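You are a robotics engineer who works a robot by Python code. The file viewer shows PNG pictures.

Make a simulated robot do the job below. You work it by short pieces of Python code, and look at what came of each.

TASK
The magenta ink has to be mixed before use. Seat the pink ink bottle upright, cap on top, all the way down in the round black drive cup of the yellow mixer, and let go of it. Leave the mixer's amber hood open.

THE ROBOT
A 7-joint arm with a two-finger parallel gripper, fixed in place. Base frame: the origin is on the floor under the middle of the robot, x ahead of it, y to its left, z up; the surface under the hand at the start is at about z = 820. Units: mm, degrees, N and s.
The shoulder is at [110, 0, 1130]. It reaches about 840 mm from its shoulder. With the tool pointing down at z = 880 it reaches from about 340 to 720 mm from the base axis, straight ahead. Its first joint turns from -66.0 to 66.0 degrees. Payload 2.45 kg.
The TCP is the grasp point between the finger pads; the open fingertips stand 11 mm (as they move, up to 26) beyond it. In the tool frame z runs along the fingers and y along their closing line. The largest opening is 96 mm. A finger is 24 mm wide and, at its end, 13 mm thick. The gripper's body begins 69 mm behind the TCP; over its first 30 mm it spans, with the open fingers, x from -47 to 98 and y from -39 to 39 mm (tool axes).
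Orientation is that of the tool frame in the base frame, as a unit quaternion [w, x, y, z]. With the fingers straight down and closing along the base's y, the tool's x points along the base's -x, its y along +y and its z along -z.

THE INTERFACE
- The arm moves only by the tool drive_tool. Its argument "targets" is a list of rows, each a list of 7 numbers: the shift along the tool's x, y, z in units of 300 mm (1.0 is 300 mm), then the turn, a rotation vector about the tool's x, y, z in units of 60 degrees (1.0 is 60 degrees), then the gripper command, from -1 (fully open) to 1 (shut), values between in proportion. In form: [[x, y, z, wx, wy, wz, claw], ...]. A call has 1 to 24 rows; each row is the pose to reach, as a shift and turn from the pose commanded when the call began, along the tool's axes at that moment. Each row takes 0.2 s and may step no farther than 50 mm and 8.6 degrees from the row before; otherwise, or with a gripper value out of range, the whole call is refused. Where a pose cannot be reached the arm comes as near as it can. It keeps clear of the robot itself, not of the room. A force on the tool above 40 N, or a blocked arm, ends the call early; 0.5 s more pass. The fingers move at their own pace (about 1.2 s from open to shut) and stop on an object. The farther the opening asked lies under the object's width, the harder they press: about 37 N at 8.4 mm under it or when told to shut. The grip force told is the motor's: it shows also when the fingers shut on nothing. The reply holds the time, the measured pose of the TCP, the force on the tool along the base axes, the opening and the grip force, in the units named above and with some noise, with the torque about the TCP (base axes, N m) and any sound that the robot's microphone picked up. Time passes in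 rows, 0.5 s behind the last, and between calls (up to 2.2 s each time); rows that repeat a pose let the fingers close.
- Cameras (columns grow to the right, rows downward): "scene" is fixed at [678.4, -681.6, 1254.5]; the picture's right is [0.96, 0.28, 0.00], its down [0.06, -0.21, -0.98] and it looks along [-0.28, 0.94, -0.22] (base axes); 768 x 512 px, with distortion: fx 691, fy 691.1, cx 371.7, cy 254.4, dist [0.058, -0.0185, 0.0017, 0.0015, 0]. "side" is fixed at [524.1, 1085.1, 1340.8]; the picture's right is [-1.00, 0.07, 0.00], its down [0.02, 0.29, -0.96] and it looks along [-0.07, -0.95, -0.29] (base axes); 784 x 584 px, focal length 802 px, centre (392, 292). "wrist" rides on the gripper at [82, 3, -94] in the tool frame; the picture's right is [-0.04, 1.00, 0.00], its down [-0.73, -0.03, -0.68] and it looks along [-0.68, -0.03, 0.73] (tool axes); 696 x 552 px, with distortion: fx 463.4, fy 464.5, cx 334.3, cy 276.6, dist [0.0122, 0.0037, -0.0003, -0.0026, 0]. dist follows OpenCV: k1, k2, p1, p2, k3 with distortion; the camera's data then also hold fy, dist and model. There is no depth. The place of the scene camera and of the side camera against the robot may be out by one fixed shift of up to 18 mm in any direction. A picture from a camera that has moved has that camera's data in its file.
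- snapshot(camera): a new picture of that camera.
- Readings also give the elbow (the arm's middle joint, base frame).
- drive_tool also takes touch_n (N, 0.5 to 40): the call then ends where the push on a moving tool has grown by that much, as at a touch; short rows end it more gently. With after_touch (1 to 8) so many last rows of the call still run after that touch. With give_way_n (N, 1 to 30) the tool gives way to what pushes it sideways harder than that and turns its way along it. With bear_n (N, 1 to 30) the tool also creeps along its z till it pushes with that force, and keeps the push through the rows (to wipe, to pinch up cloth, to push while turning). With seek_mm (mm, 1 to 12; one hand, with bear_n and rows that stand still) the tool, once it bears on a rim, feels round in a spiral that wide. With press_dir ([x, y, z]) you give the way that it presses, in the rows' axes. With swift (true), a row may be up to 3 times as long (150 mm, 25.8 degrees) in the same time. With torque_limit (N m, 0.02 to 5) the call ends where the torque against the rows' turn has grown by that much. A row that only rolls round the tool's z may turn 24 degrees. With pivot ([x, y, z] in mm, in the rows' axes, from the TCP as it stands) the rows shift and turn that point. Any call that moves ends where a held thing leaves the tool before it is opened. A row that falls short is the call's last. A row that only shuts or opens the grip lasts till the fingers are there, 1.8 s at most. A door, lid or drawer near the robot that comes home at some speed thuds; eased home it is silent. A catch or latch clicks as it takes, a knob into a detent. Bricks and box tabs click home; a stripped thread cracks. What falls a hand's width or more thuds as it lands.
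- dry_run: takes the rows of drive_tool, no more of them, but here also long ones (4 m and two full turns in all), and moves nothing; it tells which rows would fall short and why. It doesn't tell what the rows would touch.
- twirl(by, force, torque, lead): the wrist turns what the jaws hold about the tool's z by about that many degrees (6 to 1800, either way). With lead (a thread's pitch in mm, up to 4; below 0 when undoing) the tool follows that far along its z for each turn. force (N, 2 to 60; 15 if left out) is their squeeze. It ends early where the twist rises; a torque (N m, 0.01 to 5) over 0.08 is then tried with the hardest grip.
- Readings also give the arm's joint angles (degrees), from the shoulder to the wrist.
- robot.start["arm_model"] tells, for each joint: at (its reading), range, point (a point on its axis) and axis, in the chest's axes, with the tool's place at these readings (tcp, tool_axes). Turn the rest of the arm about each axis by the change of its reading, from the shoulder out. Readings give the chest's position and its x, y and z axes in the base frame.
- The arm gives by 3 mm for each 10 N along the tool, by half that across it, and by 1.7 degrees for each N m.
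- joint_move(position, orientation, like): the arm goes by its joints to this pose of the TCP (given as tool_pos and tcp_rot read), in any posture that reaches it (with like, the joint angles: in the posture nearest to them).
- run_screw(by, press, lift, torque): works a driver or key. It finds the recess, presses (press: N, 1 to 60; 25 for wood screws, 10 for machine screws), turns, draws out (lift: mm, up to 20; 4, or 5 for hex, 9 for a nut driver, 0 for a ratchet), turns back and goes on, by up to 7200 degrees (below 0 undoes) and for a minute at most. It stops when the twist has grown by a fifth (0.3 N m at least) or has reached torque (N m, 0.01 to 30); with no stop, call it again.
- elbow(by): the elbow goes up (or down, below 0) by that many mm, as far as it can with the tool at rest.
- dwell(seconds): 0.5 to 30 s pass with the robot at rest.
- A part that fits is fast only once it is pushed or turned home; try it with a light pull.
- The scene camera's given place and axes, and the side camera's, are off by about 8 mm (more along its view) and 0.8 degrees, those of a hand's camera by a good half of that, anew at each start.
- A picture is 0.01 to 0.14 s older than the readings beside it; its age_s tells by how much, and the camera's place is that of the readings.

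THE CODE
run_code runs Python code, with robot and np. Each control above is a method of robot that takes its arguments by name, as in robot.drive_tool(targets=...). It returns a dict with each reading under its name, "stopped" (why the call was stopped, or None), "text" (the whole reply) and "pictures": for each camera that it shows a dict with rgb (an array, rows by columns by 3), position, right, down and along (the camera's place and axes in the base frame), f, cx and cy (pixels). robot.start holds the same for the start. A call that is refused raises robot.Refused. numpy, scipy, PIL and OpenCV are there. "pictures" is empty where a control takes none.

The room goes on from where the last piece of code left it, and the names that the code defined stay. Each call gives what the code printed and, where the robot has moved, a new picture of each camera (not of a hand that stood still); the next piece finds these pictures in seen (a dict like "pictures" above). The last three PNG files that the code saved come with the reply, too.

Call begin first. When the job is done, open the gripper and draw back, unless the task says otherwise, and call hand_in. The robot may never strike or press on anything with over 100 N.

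Request:
begin()

```text
The code runs in /workdir/runs/start0.
t: 0.0
tool_pos: [367.4, -204.2, 1142.9]
tcp_rot: [0.0, 0.001, 1.0, 0.001]
force: [-0.1, 0.7, 1.0]
ft_torque: [0.01, 0.03, 0.01]
finger_gap: 96.0
grasp_force: 0.0
joint angles: [39.5, 2.8, 1.2, 110.3, -0.1, 67.0, -38.3]
elbow: [145.8, -29.6, 1449.9]
chest position: [109.5, 0.5, 1129.8]
chest axes: [[1.0, 0.0, 0.0], [0.0, 1.0, 0.0], [0.0, 0.0, 1.0]]
at 0 s; pictures: scene, wrist, side
```

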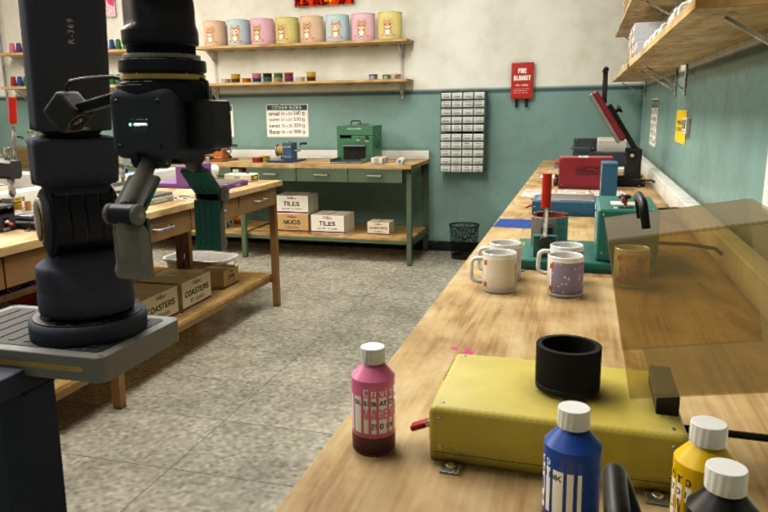

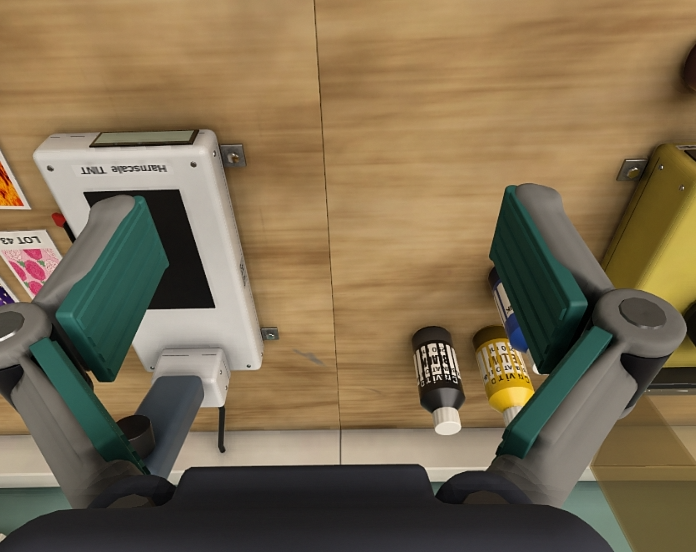

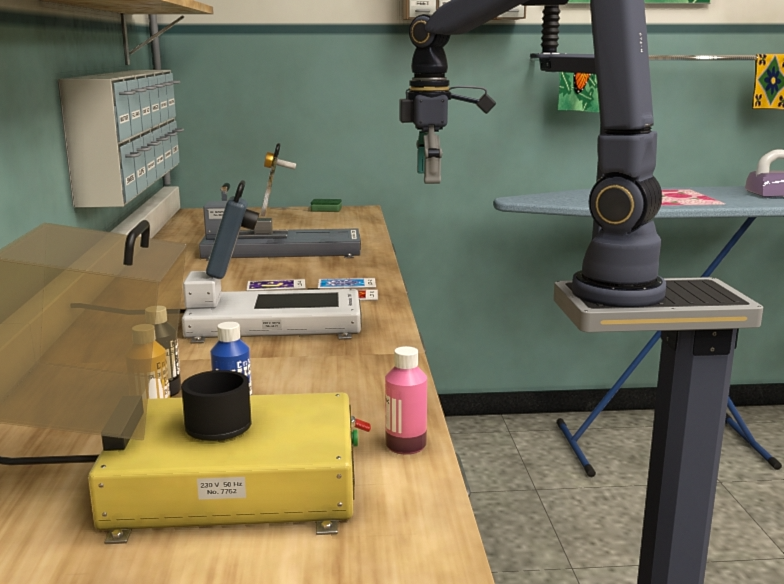

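```python
import cv2, json
from PIL import Image
st=robot.start
for k,v in st.items():
    if k!='pictures': print(k, v)
for c,p in st['pictures'].items():
    print(c,{k:v for k,v in p.items() if k!='rgb'})
def crop(p,box,s,name):
    im=Image.fromarray(p['rgb']).crop(box); im=im.resize((im.width*s,im.height*s),Image.BICUBIC); im.save(name)
crop(st['pictures']['scene'],(330,300,700,500),3,'a.png')
crop(st['pictures']['side'],(80,300,460,560),3,'b.png')
```

```text
stopped None
text t: 0.0
tool_pos: [367.4, -204.2, 1142.9]
tcp_rot: [0.0, 0.001, 1.0, 0.001]
force: [-0.1, 0.7, 1.0]
ft_torque: [0.01, 0.03, 0.01]
finger_gap: 96.0
grasp_force: 0.0
joint angles: [39.5, 2.8, 1.2, 110.3, -0.1, 67.0, -38.3]
elbow: [145.8, -29.6, 1449.9]
chest position: [109.5, 0.5, 1129.8]
chest axes: [[1.0, 0.0, 0.0], [0.0, 1.0, 0.0], [0.0, 0.0, 1.0]]
t 0.0
tool_pos [367.4, -204.2, 1142.9]
tcp_rot [0.0, 0.001, 1.0, 0.001]
force [-0.1, 0.7, 1.0]
ft_torque [0.01, 0.03, 0.01]
finger_gap 96.0
grasp_force 0.0
joint angles [39.5, 2.8, 1.2, 110.3, -0.1, 67.0, -38.3]
elbow [145.8, -29.6, 1449.9]
chest position [109.5, 0.5, 1129.8]
chest axes [[1.0, 0.0, 0.0], [0.0, 1.0, 0.0], [0.0, 0.0, 1.0]]
arm_model {'at': [39.45, 2.75, 1.17, 110.28, -0.07, 66.97, -38.26], 'range': [[-64.0, 64.0], [-84.0, 118.0], [-147.0, 147.0], [2.0, 147.0], [-164.0, 164.0], [-115.0, 115.0], [-172.0, 172.0]], 'point': [[0.0, 0.0, -116.0], [0.0, 0.0, 0.0], [3.6, -3.0, 96.6], [33.7, -27.0, 320.7], [111.1, -88.1, 309.0], [257.3, -203.4, 229.8], [257.3, -203.4, 164.8]], 'axis': [[0.0, 0.0, -1.0], [0.6354, 0.7722, 0.0], [0.0371, -0.0305, 0.9988], [0.6196, 0.785, 0.001], [0.7226, -0.5699, -0.3912], [0.6192, 0.7852, -0.0001], [-0.0001, -0.0001, -1.0]], 'slides': [False, False, False, False, False, False, False], 'tcp': [257.3, -203.4, 13.2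], 'tool_axes': [[-1.0, -0.0001, 0.0001], [-0.0001, 1.0, -0.0001], [-0.0001, -0.0001, -1.0]]}
scene {'position': array([ 678.4, -681.6, 1254.5]), 'right': array([0.9592, 0.2827, 0.    ]), 'down': array([ 0.061 , -0.2071, -0.9764]), 'along': array([-0.276 ,  0.9366, -0.2159]), 'f': 691.0, 'cx': 371.7, 'cy': 254.4, 'fy': 691.1, 'dist': array([ 0.058 , -0.0185,  0.0017,  0.0015,  0.    ]), 'model': 'radial', 'age_s': 0.04}
wrist {'position': array([ 285.8, -198.1, 1235.5]), 'right': array([0.0407, 0.9992, 0.0016]), 'down': array([ 0.7336, -0.031 ,  0.6788]), 'along': array([ 0.6784, -0.0264, -0.7343]), 'f': 463.4, 'cx': 334.3, 'cy': 276.6, 'fy': 464.5, 'dist': array([ 0.0122,  0.0037, -0.0003, -0.0026,  0.    ]), 'model': 'radial', 'age_s': 0.021}
side {'position': array([ 524.1, 1085.1, 1340.8]), 'right': array([-0.9975,  0.0712,  0.    ]), 'down': array([ 0.0209,  0.2931, -0.9559]), 'along': array([-0.0681, -0.9534, -0.2938]), 'f': 802.3, 'cx': 392.0, 'cy': 292.0, 'age_s': 0.05}
at 0 s; pictures: a.png, b.png
```

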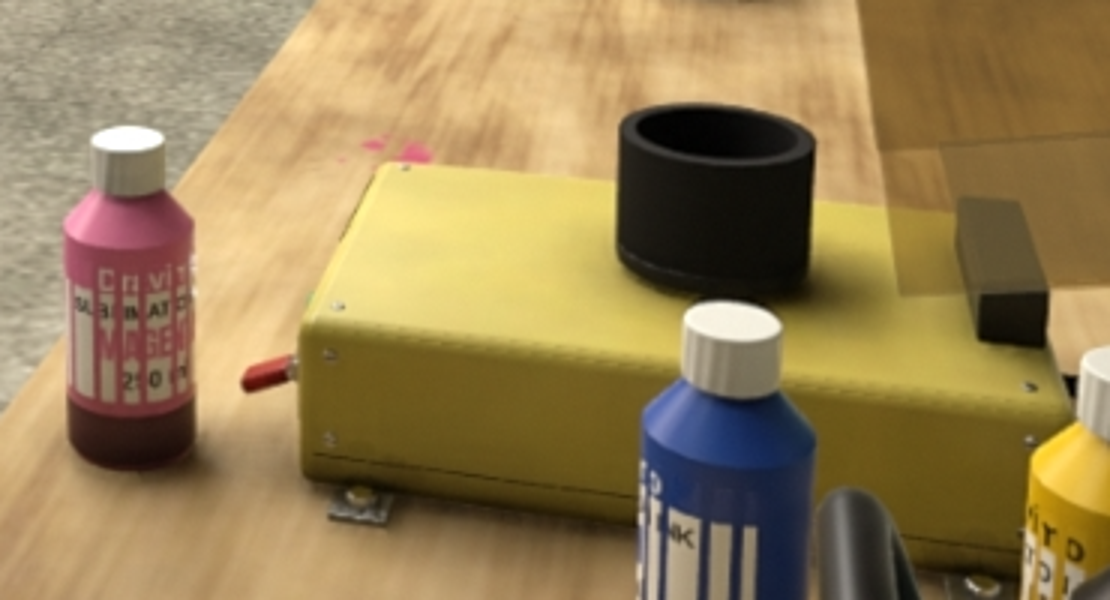

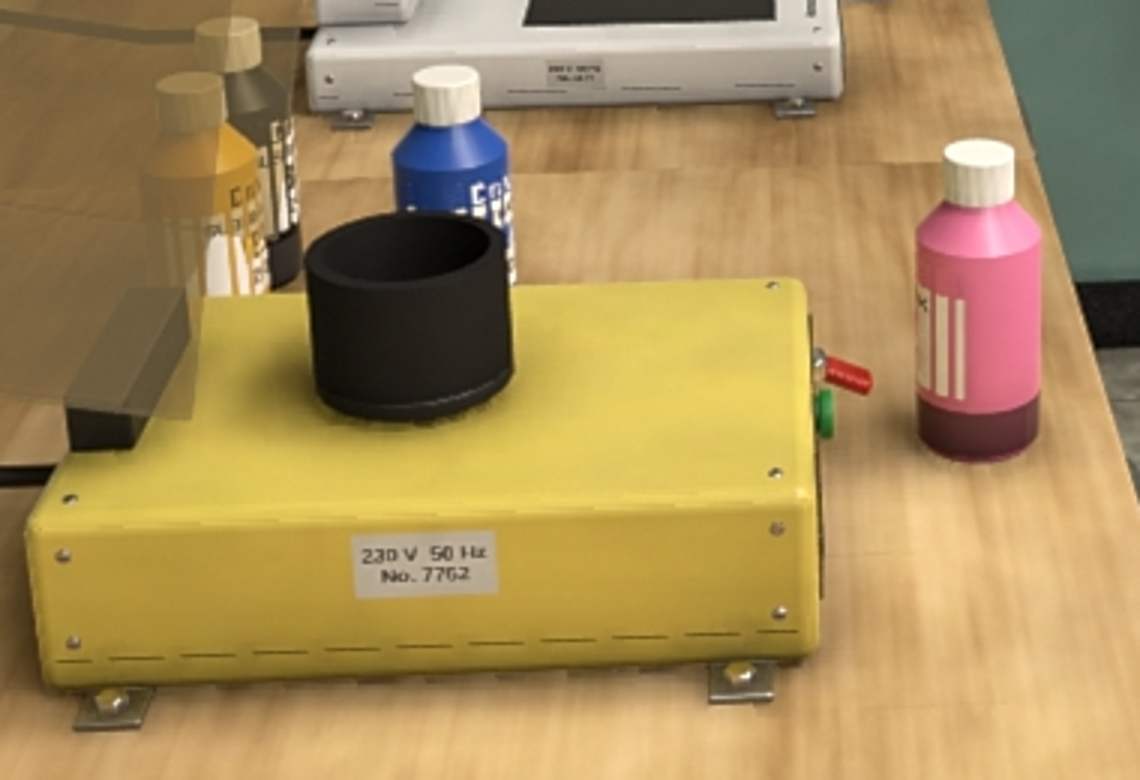

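```python
from scipy.spatial.transform import Rotation as Rot
def ray(p,u,v):
    K=np.array([[p['f'],0,p['cx']],[0,p.get('fy',p['f']),p['cy']],[0,0,1]])
    d=np.array(p.get('dist',np.zeros(5)),float)
    x,y=cv2.undistortPoints(np.array([[[u,v]]],float),K,d)[0,0]
    r=x*p['right']+y*p['down']+p['along']
    return np.array(p['position'],float), r/np.linalg.norm(r)
def proj(p,X):
    X=np.atleast_2d(X).astype(float)-p['position']
    c=np.stack([X@p['right'],X@p['down'],X@p['along']],1)
    K=np.array([[p['f'],0,p['cx']],[0,p.get('fy',p['f']),p['cy']],[0,0,1]])
    d=np.array(p.get('dist',np.zeros(5)),float)
    return cv2.projectPoints(c,np.zeros(3),np.zeros(3),K,d)[0][:,0]
def tri(*rs):
    A=np.zeros((3,3));b=np.zeros(3)
    for o,d in rs:
        M=np.eye(3)-np.outer(d,d);A+=M;b+=M@o
    X=np.linalg.solve(A,b)
    return X,[np.linalg.norm(np.cross(X-o,d)) for o,d in rs]
def onz(p,u,v,z):
    o,d=ray(p,u,v);return o+d*(z-o[2])/d[2]
np.set_printoptions(precision=1,suppress=True)
S=st['pictures']['scene'];D=st['pictures']['side']
sa=lambda x,y:(330+x/3-.33,300+y/3-.33)
sb=lambda x,y:(80+x/3-.33,300+y/3-.33)
for n,a,b in [('cap',(128,138),(979,153)),('base',(133,440),(979,432)),('cup',(717,133),(406,249)),('bluecap',(732,320),(446,78)),('red',(245,382),(868,383))]:
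    print(n,tri(ray(S,*sa(*a)),ray(D,*sb(*b))))
print(proj(S,[367.4,-204.2,1142.9]),proj(D,[367.4,-204.2,1142.9]))
```

```text
cap (array([441. , 109.6, 957. ]), [np.float64(5.530887188931624), np.float64(5.530887188931679)])
base (array([441.9, 107.9, 821. ]), [np.float64(7.116731259771244), np.float64(7.11673125977143)])
cup (array([677. , 184.2, 954.8]), [np.float64(4.408625771696512), np.float64(4.408625771696445)])
bluecap (array([684.6, -11.2, 958.4]), [np.float64(4.222697767458976), np.float64(4.222697767458994)])
red (array([490.9, 113.6, 851.1]), [np.float64(5.652413810679219), np.float64(5.652413810679325)])
[[168.4 243.4]] [[431.9 173.3]]
at 0 s; pictures: none, as the robot has not moved
```

```python
crop(S,(520,170,768,440),4,'a.png')
crop(D,(0,190,270,480),4,'b.png')
```

```text
at 0 s; pictures: a.png, b.png
```

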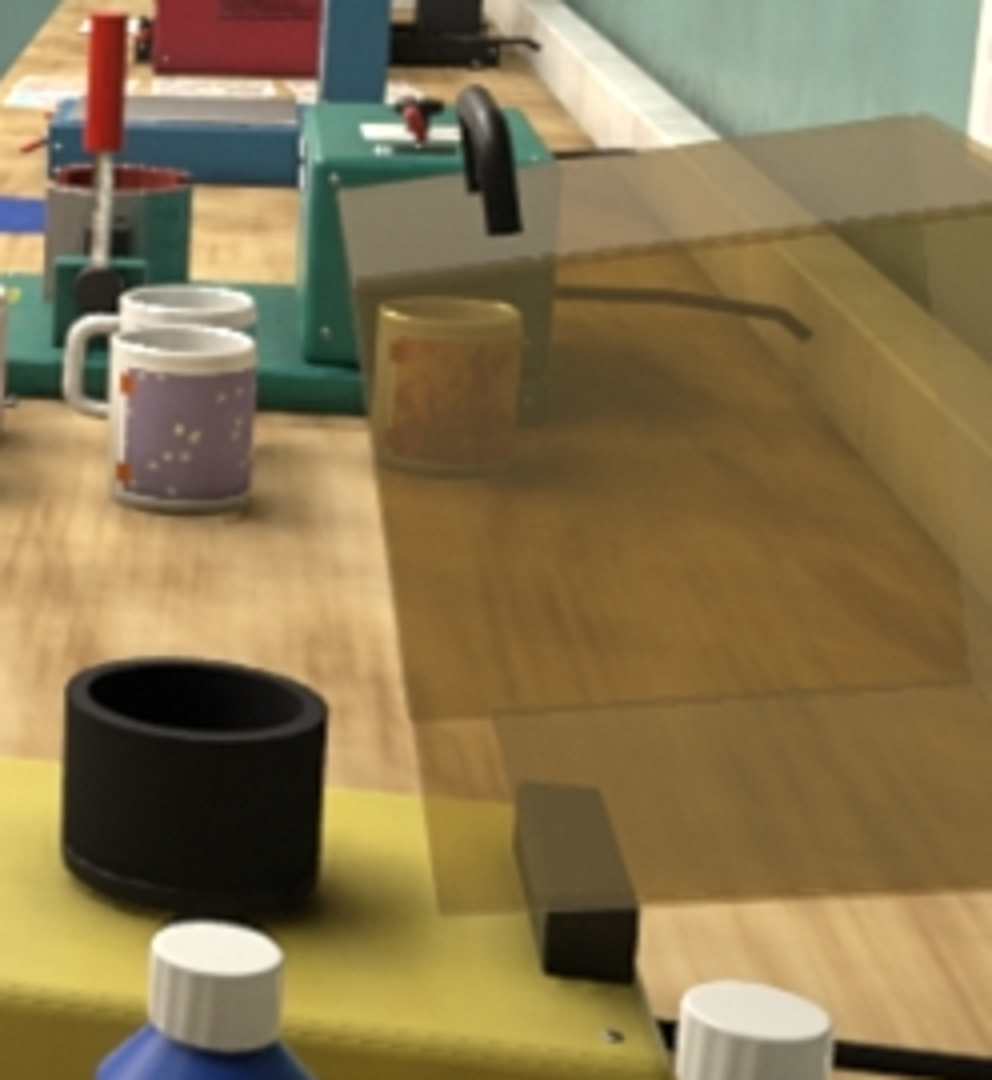

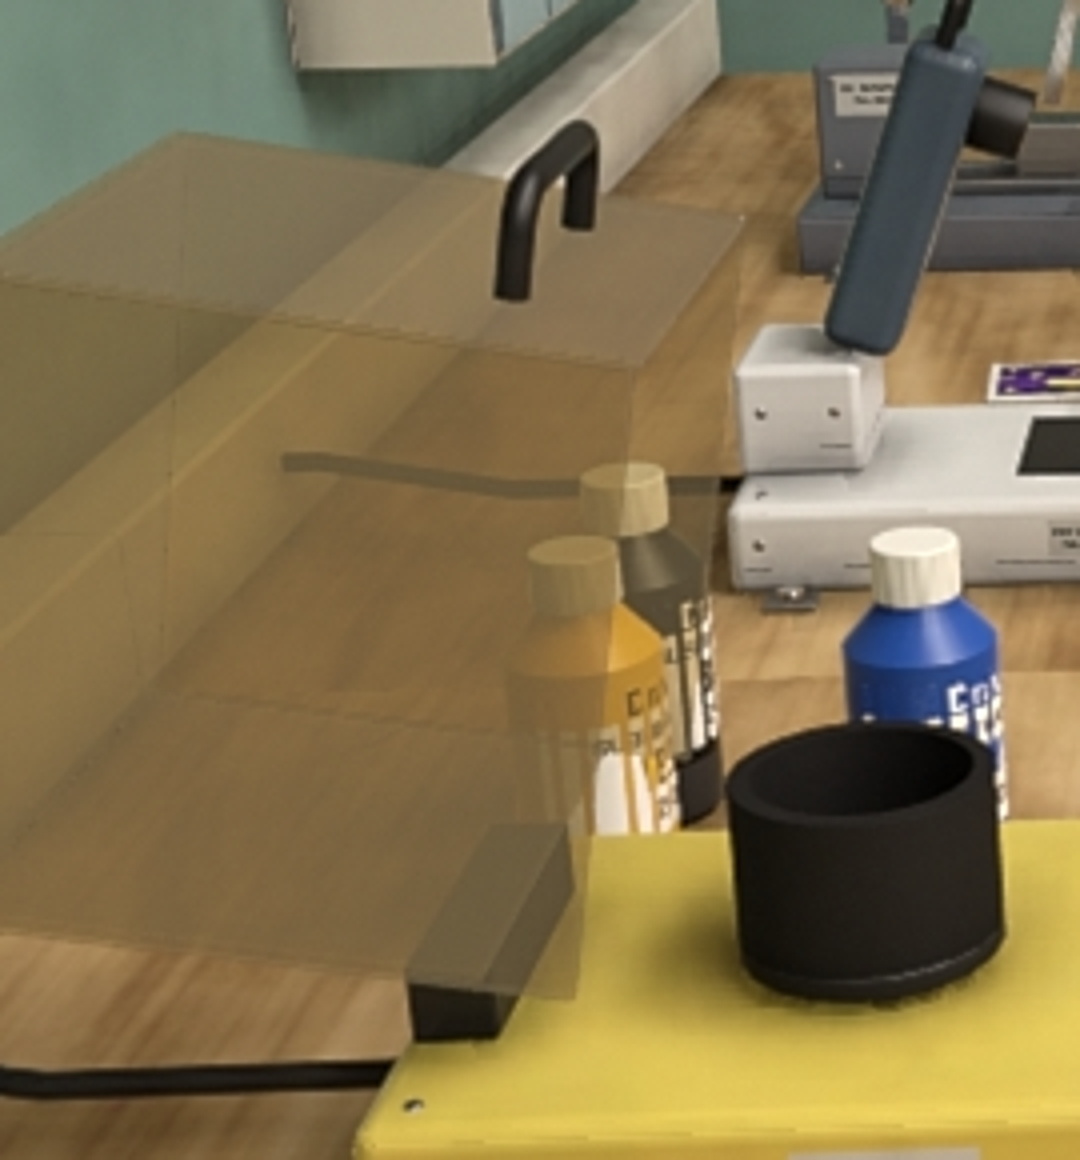

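```python
sa=lambda x,y:(520+x/4-.375,170+y/4-.375)
sb=lambda x,y:(0+x/4-.375,190+y/4-.375)
for n,a,b in [('top +y',(337,190),(636,368)),('top -y',(355,280),(742,217)),('bot +y',(412,720),(575,998)),('handle -y',(505,230),(579,226)),('cup',(196,700),(860,775))]:
    print(n,tri(ray(S,*sa(*a)),ray(D,*sb(*b))))
print(onz(S,*sa(440,913),920))
for n,(x,y) in [('l',(64,700)),('r',(328,715)),('il',(88,697)),('ir',(306,705))]:
    print(n,onz(S,*sa(x,y),958))
```

```text
top +y (array([ 713. ,  262. , 1105.2]), [np.float64(2.5258864797404397), np.float64(2.525886479740643)])
top -y (array([ 713.1,  100.1, 1106.4]), [np.float64(2.2401004307190453), np.float64(2.240100430719038)])
bot +y (array([746.3, 265.7, 925.4]), [np.float64(4.776717710559792), np.float64(4.776717710559812)])
handle -y (array([ 753.1,  140.7, 1114.7]), [np.float64(2.4501362654374463), np.float64(2.4501362654374583)])
cup (array([677.2, 184.4, 954. ]), [np.float64(4.165551648403972), np.float64(4.165551648403908)])
[750.9 121.2 920. ]
l [642.2 163.5 958. ]
r [719.8 173.7 958. ]
il [649.2 168.5 958. ]
ir [713.6 181.  958. ]
at 0 s; pictures: none, as the robot has not moved
```

```python
def q2R(q): return Rot.from_quat([q[1],q[2],q[3],q[0]])
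def R2q(R): x,y,z,w=R.as_quat(); return [w,x,y,z]
R0=Rot.from_matrix(np.array([[-1,0,0],[0,1,0],[0,0,-1.]]))
def ori(tilt=0,yaw=0): return Rot.from_euler('z',yaw,degrees=True)*Rot.from_euler('y',-tilt,degrees=True)*R0
cur={'p':np.array(st['tool_pos']),'R':q2R(st['tcp_rot']),'g':-1.0,'r':st}
def upd(r):
    cur['r']=r; cur['p']=np.array(r['tool_pos']); cur['R']=q2R(r['tcp_rot'])
def row(p,R,g):
    return list(cur['R'].inv().apply(np.array(p,float)-cur['p'])/300)+list(np.degrees((cur['R'].inv()*R).as_rotvec())/60)+[g]
def rows_to(p,R=None,g=None,step=25,astep=5,hold=0):
    R=cur['R'] if R is None else R; g=cur['g'] if g is None else g
    full=np.array(row(p,R,g)[:6])
    n=int(max(1,np.ceil(np.linalg.norm(full[:3])*300/step),np.ceil(np.linalg.norm(full[3:])*60/astep)))
    assert n+hold<=24,n
    return [list(map(float,full*min(1,(i+1)/n)))+[float(g)] for i in range(n+hold)]
def show(r):
    print({k:r.get(k) for k in ['t','stopped','tool_pos','tcp_rot','force','ft_torque','finger_gap','grasp_force','joint angles']}, 'toolz',np.round(q2R(r['tcp_rot']).apply([0,0,1]),3).tolist())
    for l in r['text'].split('\n'):
        if 'sound' in l or 'short' in l or 'heard' in l: print(l)
def go(p,R=None,g=None,step=25,astep=5,hold=0,**kw):
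    r=robot.drive_tool(targets=rows_to(p,R,g,step,astep,hold),**kw)
    if g is not None: cur['g']=g
    upd(r); show(r); return r
for name,seq in {'a':[((400,110,1143),ori(0,0)),((441,109,1050),ori(30,10)),((441,109,905),ori(30,10)),((441,109,1060),ori(30,10)),((677,184,1060),ori(30,10)),((677,184,985),ori(30,10))]}.items():
    print(robot.dry_run(targets=[[float(x) for x in row(p,R,-1)] for p,R in seq])['text'])
print(ori(30,10).apply([0,0,1])*100)
r=go((390,90,1143),ori(0,0))
V=[r['pictures']['wrist']] if 'wrist' in r['pictures'] else []
print(r['pictures'].keys())
```

```text
every row is in reach
[ 49.2   8.7 -86.6]
{'t': 2.9, 'stopped': None, 'tool_pos': [391.7, 92.4, 1142.7], 'tcp_rot': [0.0, 0.001, 1.0, 0.0], 'force': [-0.5, -0.3, 0.3], 'ft_torque': [-0.01, -0.02, 0.0], 'finger_gap': 96.0, 'grasp_force': 0.0, 'joint angles': [13.7, -3.3, 30.6, 116.5, 1.7, 66.5, 16.2]} toolz [0.0, 0.0, -1.0]
dict_keys([])
at 3 s; pictures: scene, wrist, side
```

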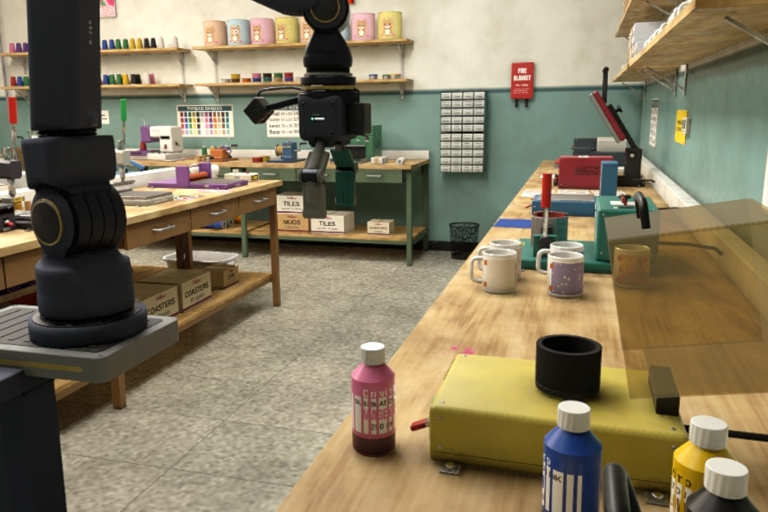

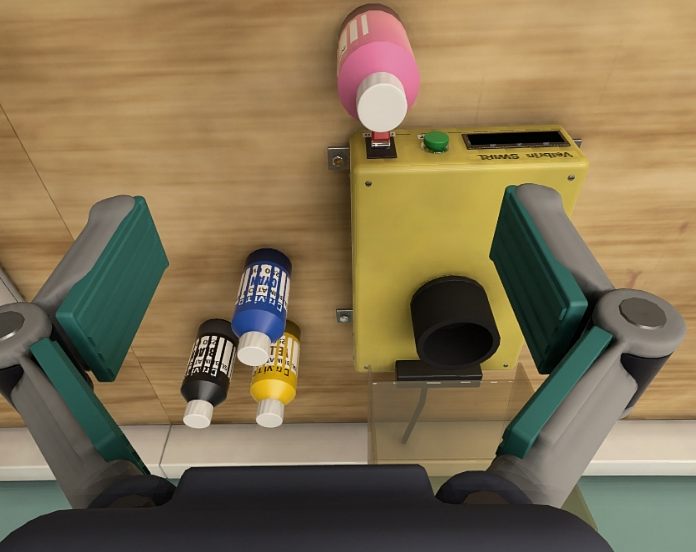

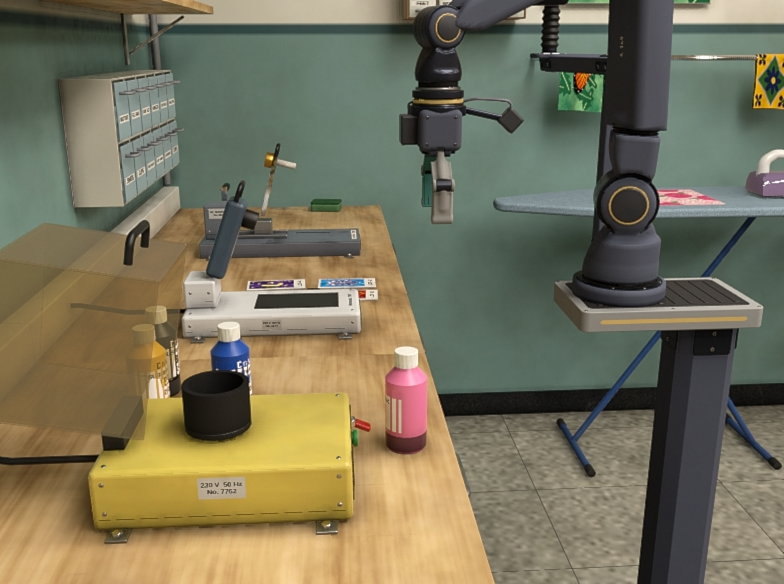

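```python
V=[seen['wrist']]; P=[cur['r']]
FX=[(seen['scene'],seen['side'],cur['r'])]
r=go((590,180,1100),ori(0,0),hold=2)
w=robot.snapshot(camera='wrist')['pictures']['wrist']; V.append(w); P.append(r)
print(proj(w,[677,184,955]))
```

```text
{'t': 5.2, 'stopped': None, 'tool_pos': [586.8, 176.1, 1099.6], 'tcp_rot': [-0.001, 0.001, 1.0, 0.0], 'force': [0.6, -0.3, 0.0], 'ft_torque': [0.0, -0.01, 0.0], 'finger_gap': 96.0, 'grasp_force': 0.0, 'joint angles': [-3.3, 39.5, 30.3, 69.4, -19.3, 76.2, 32.4]} toolz [-0.002, 0.0, -1.0]
[[349.9 221.2]]
at 5 s; pictures: scene, wrist, side
```

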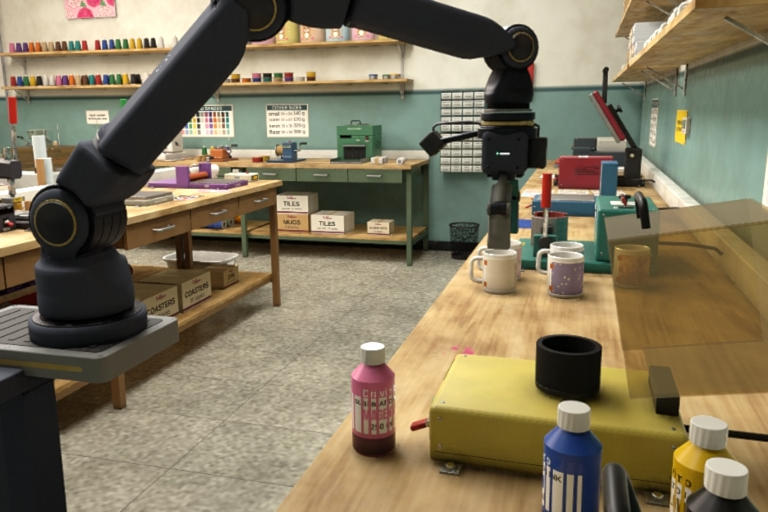

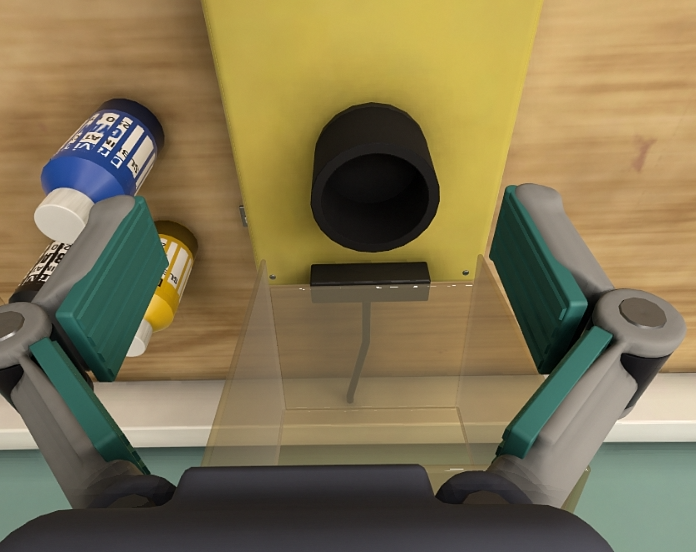

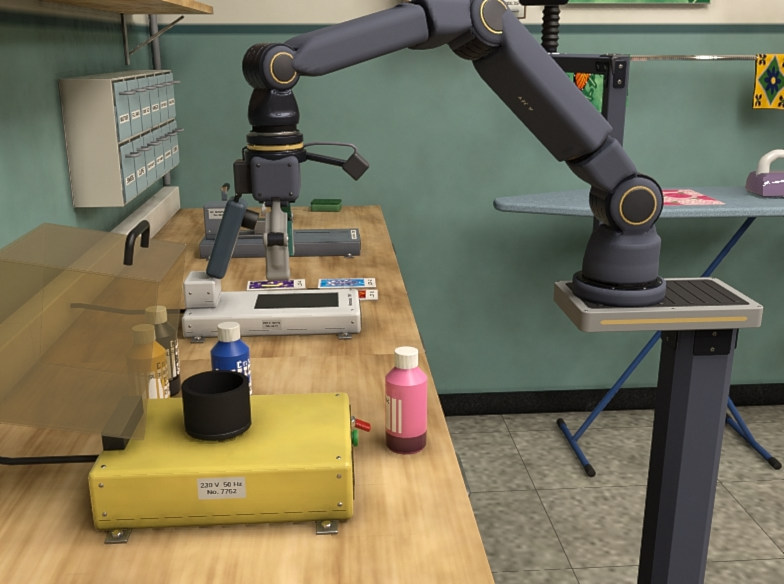

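```python
def cropg(p,box,s,name,gam=1):
    a=(255*(p['rgb']/255.)**gam).astype(np.uint8)
    im=Image.fromarray(a).crop(box); im=im.resize((im.width*s,im.height*s),Image.BICUBIC); im.save(name)
cropg(V[1],(290,90,460,270),6,'a.png',0.45)
FX.append((seen['scene'],seen['side'],cur['r']))
# track the commanded pose
cmd={'p':np.array([588.3,177.6,1100.3]),'R':ori(0,0)}
def upd(r,p=None,R=None):
    cur['r']=r
    if p is None or r['stopped']:
        cur['p']=np.array(r['tool_pos']); cur['R']=q2R(r['tcp_rot'])
    else: cur['p']=np.array(p,float); cur['R']=R
def go(p,R=None,g=None,step=25,astep=5,hold=2,**kw):
    R=cur['R'] if R is None else R
    r=robot.drive_tool(targets=rows_to(p,R,g,step,astep,hold),**kw)
    if g is not None: cur['g']=g
    upd(r,p,R); show(r); return r
cur['p']=cmd['p'].copy(); cur['R']=cmd['R']
def snap():
    r=robot.snapshot(camera='wrist'); w=r['pictures']['wrist']; V.append(w); P.append(cur['r']); Image.fromarray(w['rgb']).save(f'w{len(V)-1}.png'); return w
go((560,60,1090),ori(0,35)); snap()
go((560,290,1090),ori(0,-35)); snap()
```

```text
{'t': 7.3, 'stopped': None, 'tool_pos': [558.1, 62.0, 1089.1], 'tcp_rot': [-0.001, -0.302, 0.953, -0.001], 'force': [-0.6, -0.1, -0.1], 'ft_torque': [0.0, 0.0, -0.02], 'finger_gap': 96.0, 'grasp_force': 0.0, 'joint angles': [19.4, 31.9, 40.0, 87.7, -21.4, 68.4, -11.0]} toolz [-0.001, -0.003, -1.0]
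{'t': 10.6, 'stopped': None, 'tool_pos': [560.3, 291.0, 1091.5], 'tcp_rot': [0.001, 0.297, 0.955, -0.002], 'force': [0.3, 0.0, 0.2], 'ft_torque': [-0.01, 0.0, -0.01], 'finger_gap': 96.0, 'grasp_force': 0.1, 'joint angles': [-22.0, 44.6, 22.1, 59.6, -15.9, 78.6, 76.1]} toolz [0.001, -0.004, -1.0]
at 11 s; pictures: scene, wrist, side, a.png, w2.png, w3.png
```

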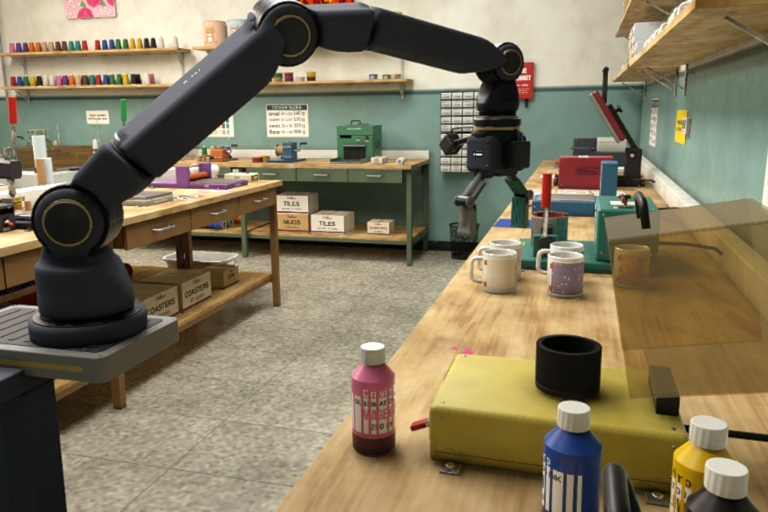

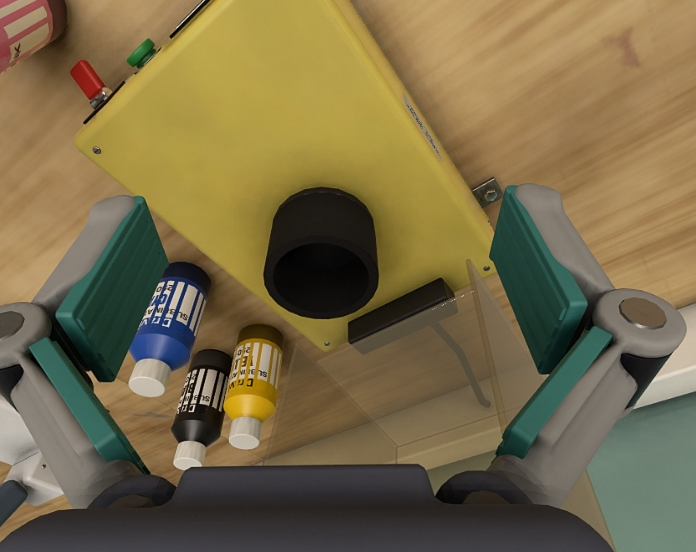

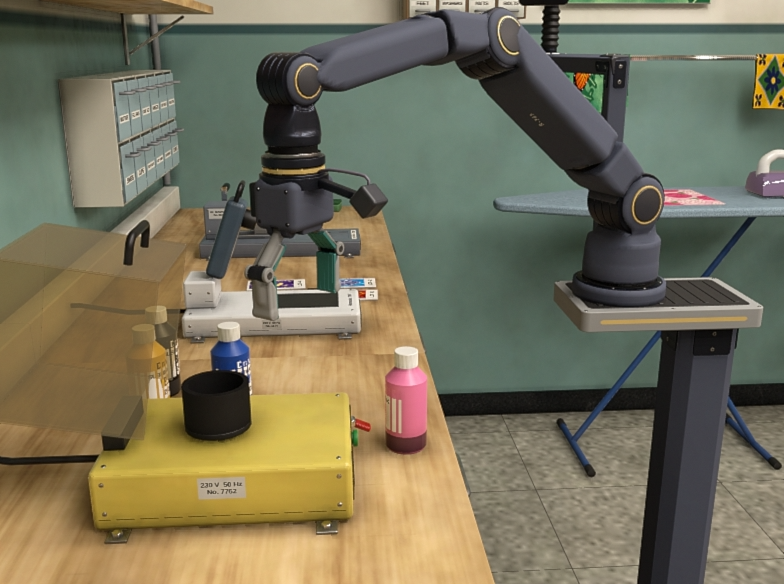

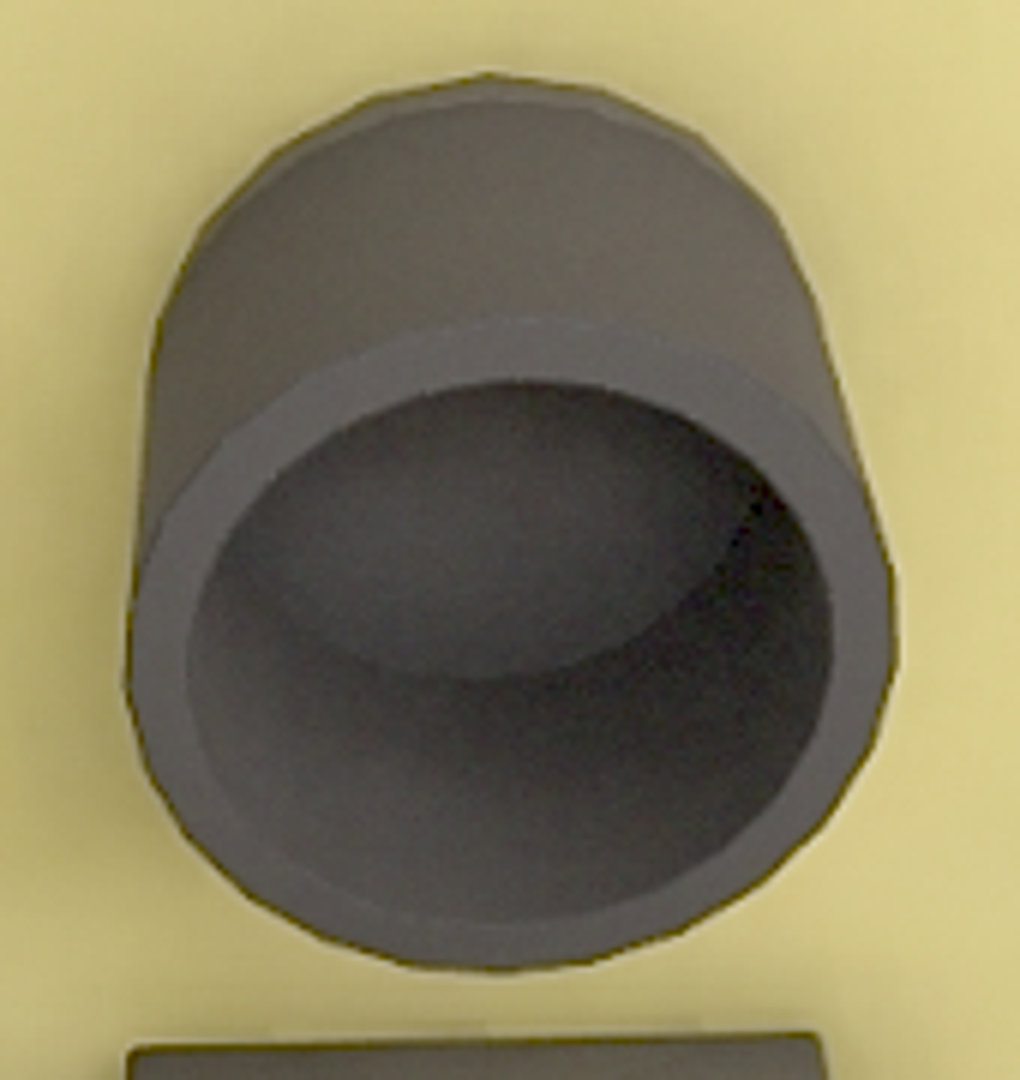

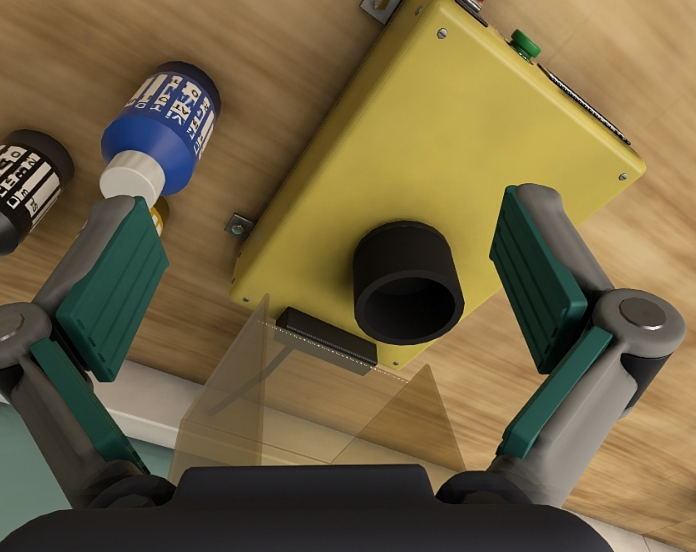

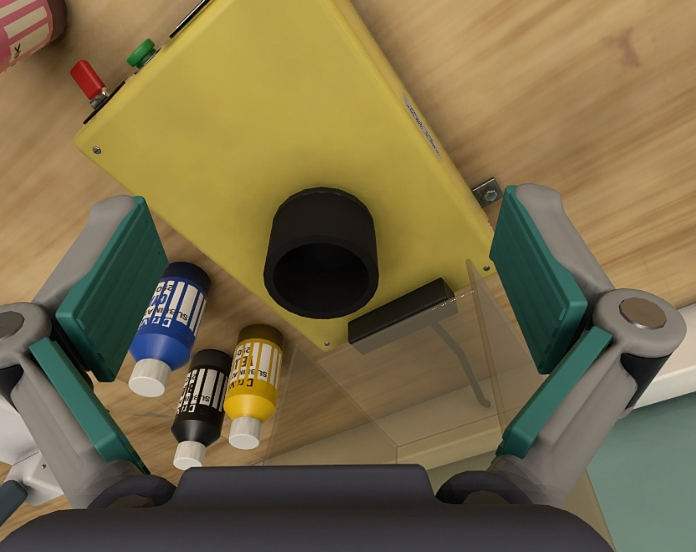

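```python
FX.append((seen['scene'],seen['side'],cur['r']))
go((590,195,1020),ori(30,10)); snap()
FX.append((robot.snapshot(camera='scene')['pictures']['scene'],robot.snapshot(camera='side')['pictures']['side'],cur['r']))
go((430,120,1040),ori(0,0)); snap()
go((400,110,1010),ori(30,10)); snap()
```

```text
{'t': 13.3, 'stopped': None, 'tool_pos': [589.4, 197.5, 1021.0], 'tcp_rot': [0.257, -0.087, 0.962, 0.021], 'force': [-0.3, -0.2, 0.4], 'ft_torque': [-0.02, -0.02, -0.03], 'finger_gap': 96.0, 'grasp_force': 0.0, 'joint angles': [-11.9, 30.2, 17.5, 105.3, -46.1, 22.5, 54.0]} toolz [0.491, 0.085, -0.867]
{'t': 15.5, 'stopped': None, 'tool_pos': [428.1, 121.8, 1038.8], 'tcp_rot': [0.0, -0.003, 1.0, -0.001], 'force': [-0.5, -0.2, -0.6], 'ft_torque': [-0.03, 0.03, -0.01], 'finger_gap': 96.0, 'grasp_force': 0.0, 'joint angles': [11.1, 16.4, 36.8, 119.2, -13.2, 48.4, 33.1]} toolz [0.0, -0.002, -1.0]
{'t': 17.2, 'stopped': None, 'tool_pos': [403.2, 112.3, 1011.4], 'tcp_rot': [0.229, -0.08, 0.97, 0.021], 'force': [-0.7, -0.8, -0.5], 'ft_torque': [0.0, 0.04, 0.01], 'finger_gap': 96.0, 'grasp_force': 0.1, 'joint angles': [-3.5, 4.0, 22.9, 146.5, -65.0, 9.6, 79.4]} toolz [0.441, 0.077, -0.894]
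out of reach, approached as far as the arm can: row 7 (row 7: joint 4 at its end (1 is at the shoulder); short by 6.0 mm and 3.0 degrees)
at 17 s; pictures: scene, wrist, side, w4.png, w5.png, w6.png
```

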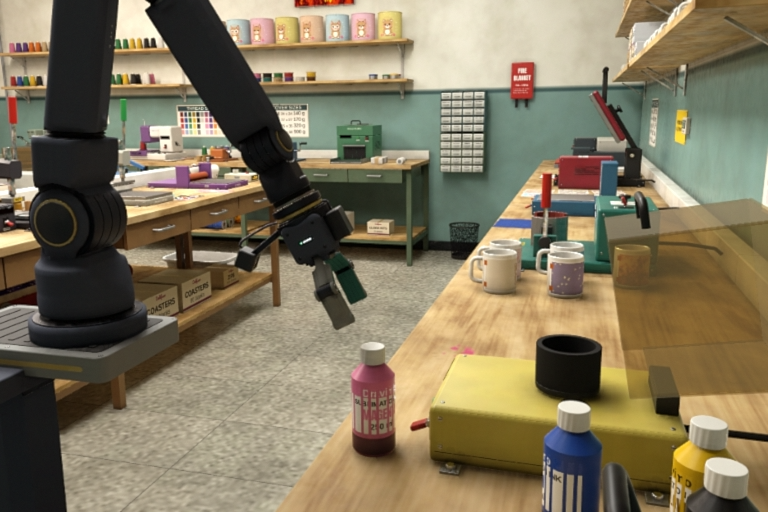

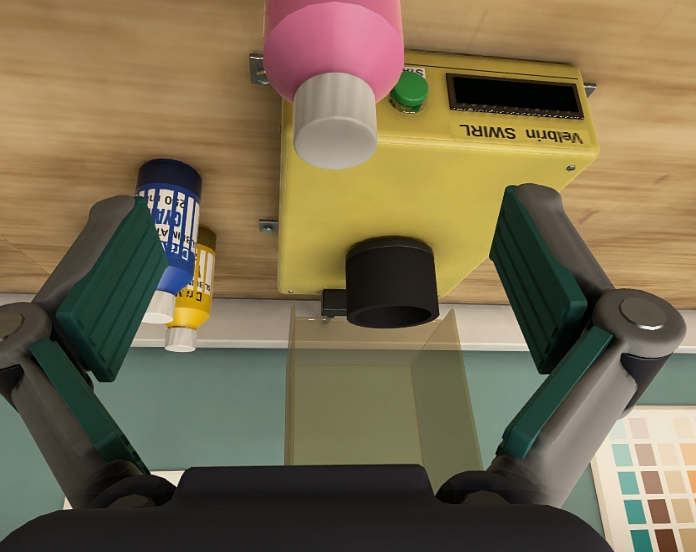

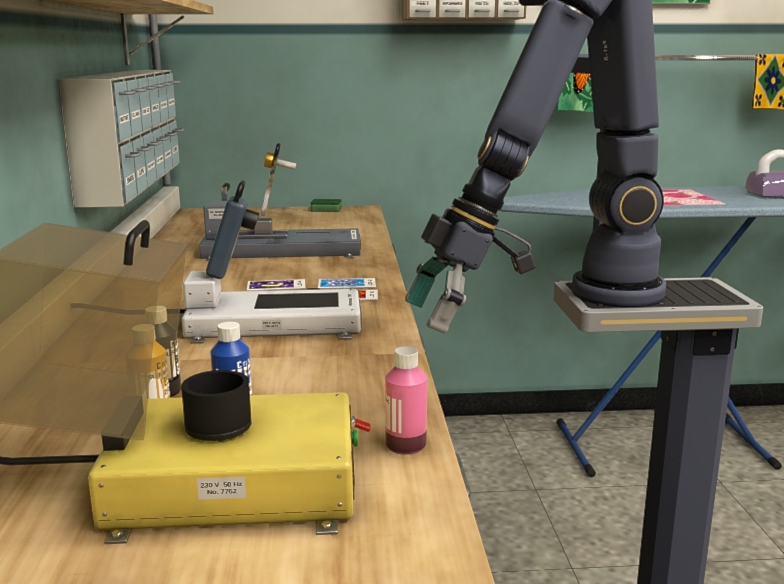

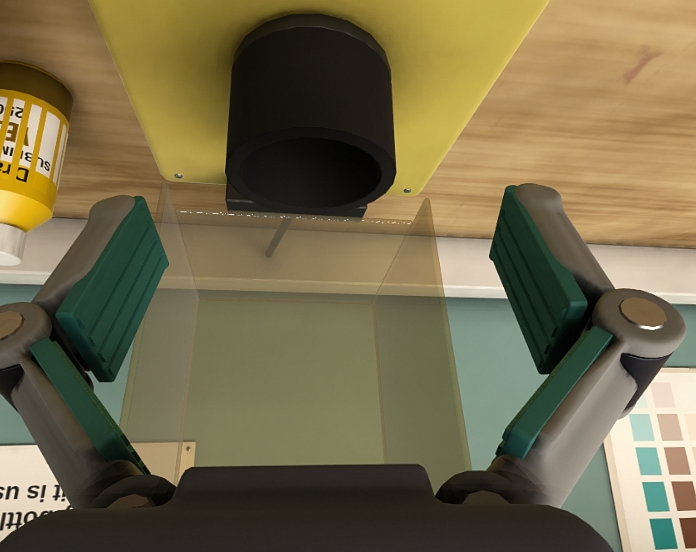

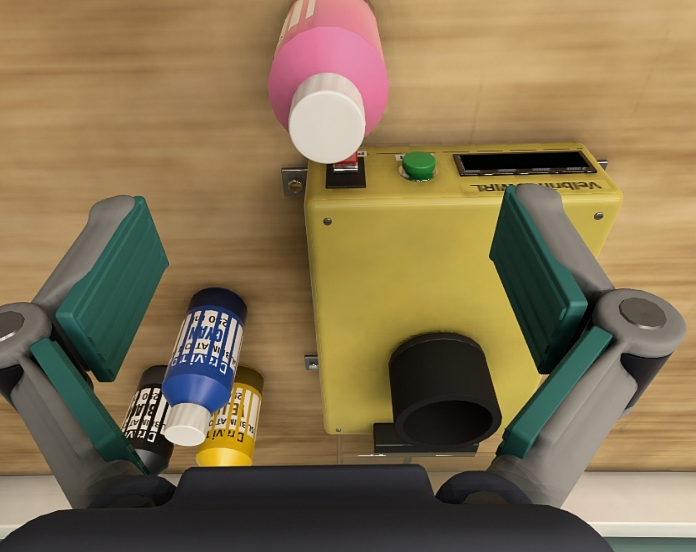

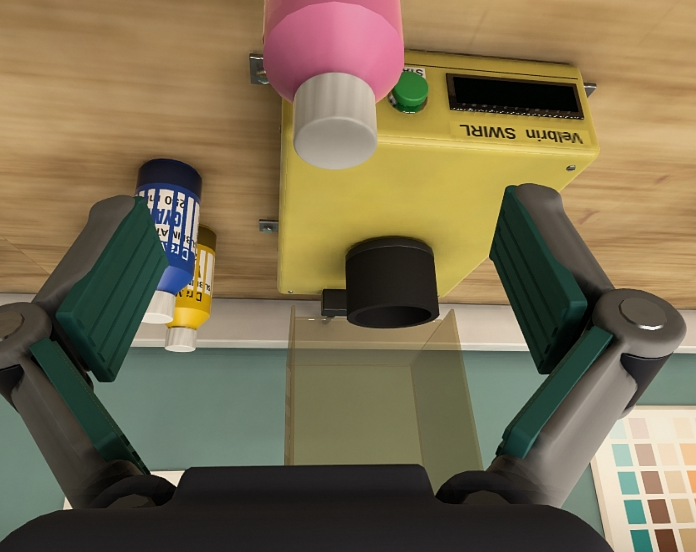

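```python
cur['p']=np.array(cur['r']['tool_pos']); cur['R']=q2R(cur['r']['tcp_rot'])
obs={0:{'A':(368,184),'B':(571,178),'D':(506,368)},1:{'C':(272,277),'D':(465,273)},2:{'A':(442,33),'B':(623,177),'C':(247,299),'D':(396,363)},
3:{'A':(97,150),'C':(327,343),'D':(486,268)},4:{'C':(178,176),'D':(407,191)},5:{'A':(327,221),'B':(598,216),'C':(338,430)},6:{'B':(571,168),'C':(291,291)}}
tiles=[]
for i,o in obs.items():
    im=V[i]['rgb'].astype(float)
    for k,(u,v) in o.items():
        for it in range(2):
            u0,v0=int(round(u)),int(round(v)); h=6 if k in 'AB' or i==4 else 4
            pa=im[v0-h:v0+h+1,u0-h:u0+h+1]; yl=(pa[...,0]+pa[...,1])/2-pa[...,2]
            w=np.clip(np.percentile(yl,75)*0.8-yl,0,None); yy,xx=np.mgrid[-h:h+1,-h:h+1]
            u,v=u0+(w*xx).sum()/w.sum(),v0+(w*yy).sum()/w.sum()
        o[k]=(u,v)
    print(i,{k:np.round(v,1).tolist() for k,v in o.items()})
for k in 'ABCD':
    print(k,[np.round(x,1) for x in tri(*[ray(V[i],*o[k]) for i,o in obs.items() if k in o])])
from scipy.optimize import least_squares
TR=[q2R(r['tcp_rot']) for r in P]
def corr(p,R,x):
    # x: camera rotation (deg, camera axes), shift (mm, camera axes)
    M=np.stack([p['right'],p['down'],p['along']],1)
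    M2=M@Rot.from_rotvec(np.radians(x[:3])).as_matrix()
    q=dict(p); q['right'],q['down'],q['along']=M2.T; q['position']=np.array(p['position'])+M@x[3:6]; return q
def res(x):
    out=list(x[:3]/0.45)+list(x[3:6]/4)
    for i,o in obs.items():
        q=corr(V[i],None,x[:6])
        for k,uv in o.items():
            j='ABCD'.index(k); out+=list((proj(q,x[6+3*j:9+3*j])[0]-uv)/0.6)
    return np.array(out)
x0=np.r_[np.zeros(6),np.concatenate([tri(*[ray(V[i],*o[k]) for i,o in obs.items() if k in o])[0] for k in 'ABCD'])]
s=least_squares(res,x0); print(np.round(s.x[:6],2).tolist()); print(s.x[6:].reshape(4,3)); print(np.std(res(x0)[6:])*.6,np.std(s.fun[6:])*.6)
print(np.sqrt(np.diag(np.linalg.inv(s.jac.T@s.jac))))
HE=s.x[:6]
cropg(V[5],(260,0,400,180),5,'a.png');cropg(V[6],(255,0,415,180),5,'b.png');cropg(V[0],(325,0,435,140),7,'c.png')
```

```text
0 {'A': [368.0, 183.2], 'B': [570.8, 177.2], 'D': [505.3, 365.2]}
1 {'C': [272.2, 276.8], 'D': [465.2, 272.4]}
2 {'A': [441.7, 33.2], 'B': [622.8, 176.4], 'C': [245.5, 299.3], 'D': [395.3, 363.2]}
3 {'A': [96.3, 150.0], 'C': [326.7, 343.5], 'D': [486.3, 268.1]}
4 {'C': [178.0, 177.5], 'D': [406.8, 191.3]}
5 {'A': [327.1, 221.2], 'B': [598.3, 215.6], 'C': [338.1, 430.4]}
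6 {'B': [570.6, 167.7], 'C': [290.0, 295.0]}
A [array([522.1, 115.6, 886.6]), array([0.8, 1.1, 1.3, 0.7])]
B [array([522. , 285.8, 890.8]), array([1.5, 0.9, 1.1, 2. ])]
C [array([782.1, 114.9, 890.8]), array([0.8, 2.3, 2.8, 0.6, 1.1, 3.9])]
D [array([785.8, 286.5, 887.9]), array([1.9, 0.7, 0.7, 1.1, 1.7])]
[0.28, -0.31, 0.09, 3.45, 9.43, -1.79]
[[524.6 117.7 897.1]
 [525.3 287.  899. ]
 [783.7 115.8 898.1]
 [786.4 286.2 896.8]]
1.3492732899977258 0.6373999871953384
[0.1 0.1 0.1 0.9 1.1 0.9 0.6 0.4 1.2 0.6 0.5 0.9 0.7 0.5 1.2 0.8 0.5 1.2]
at 17 s; pictures: a.png, b.png, c.png
```

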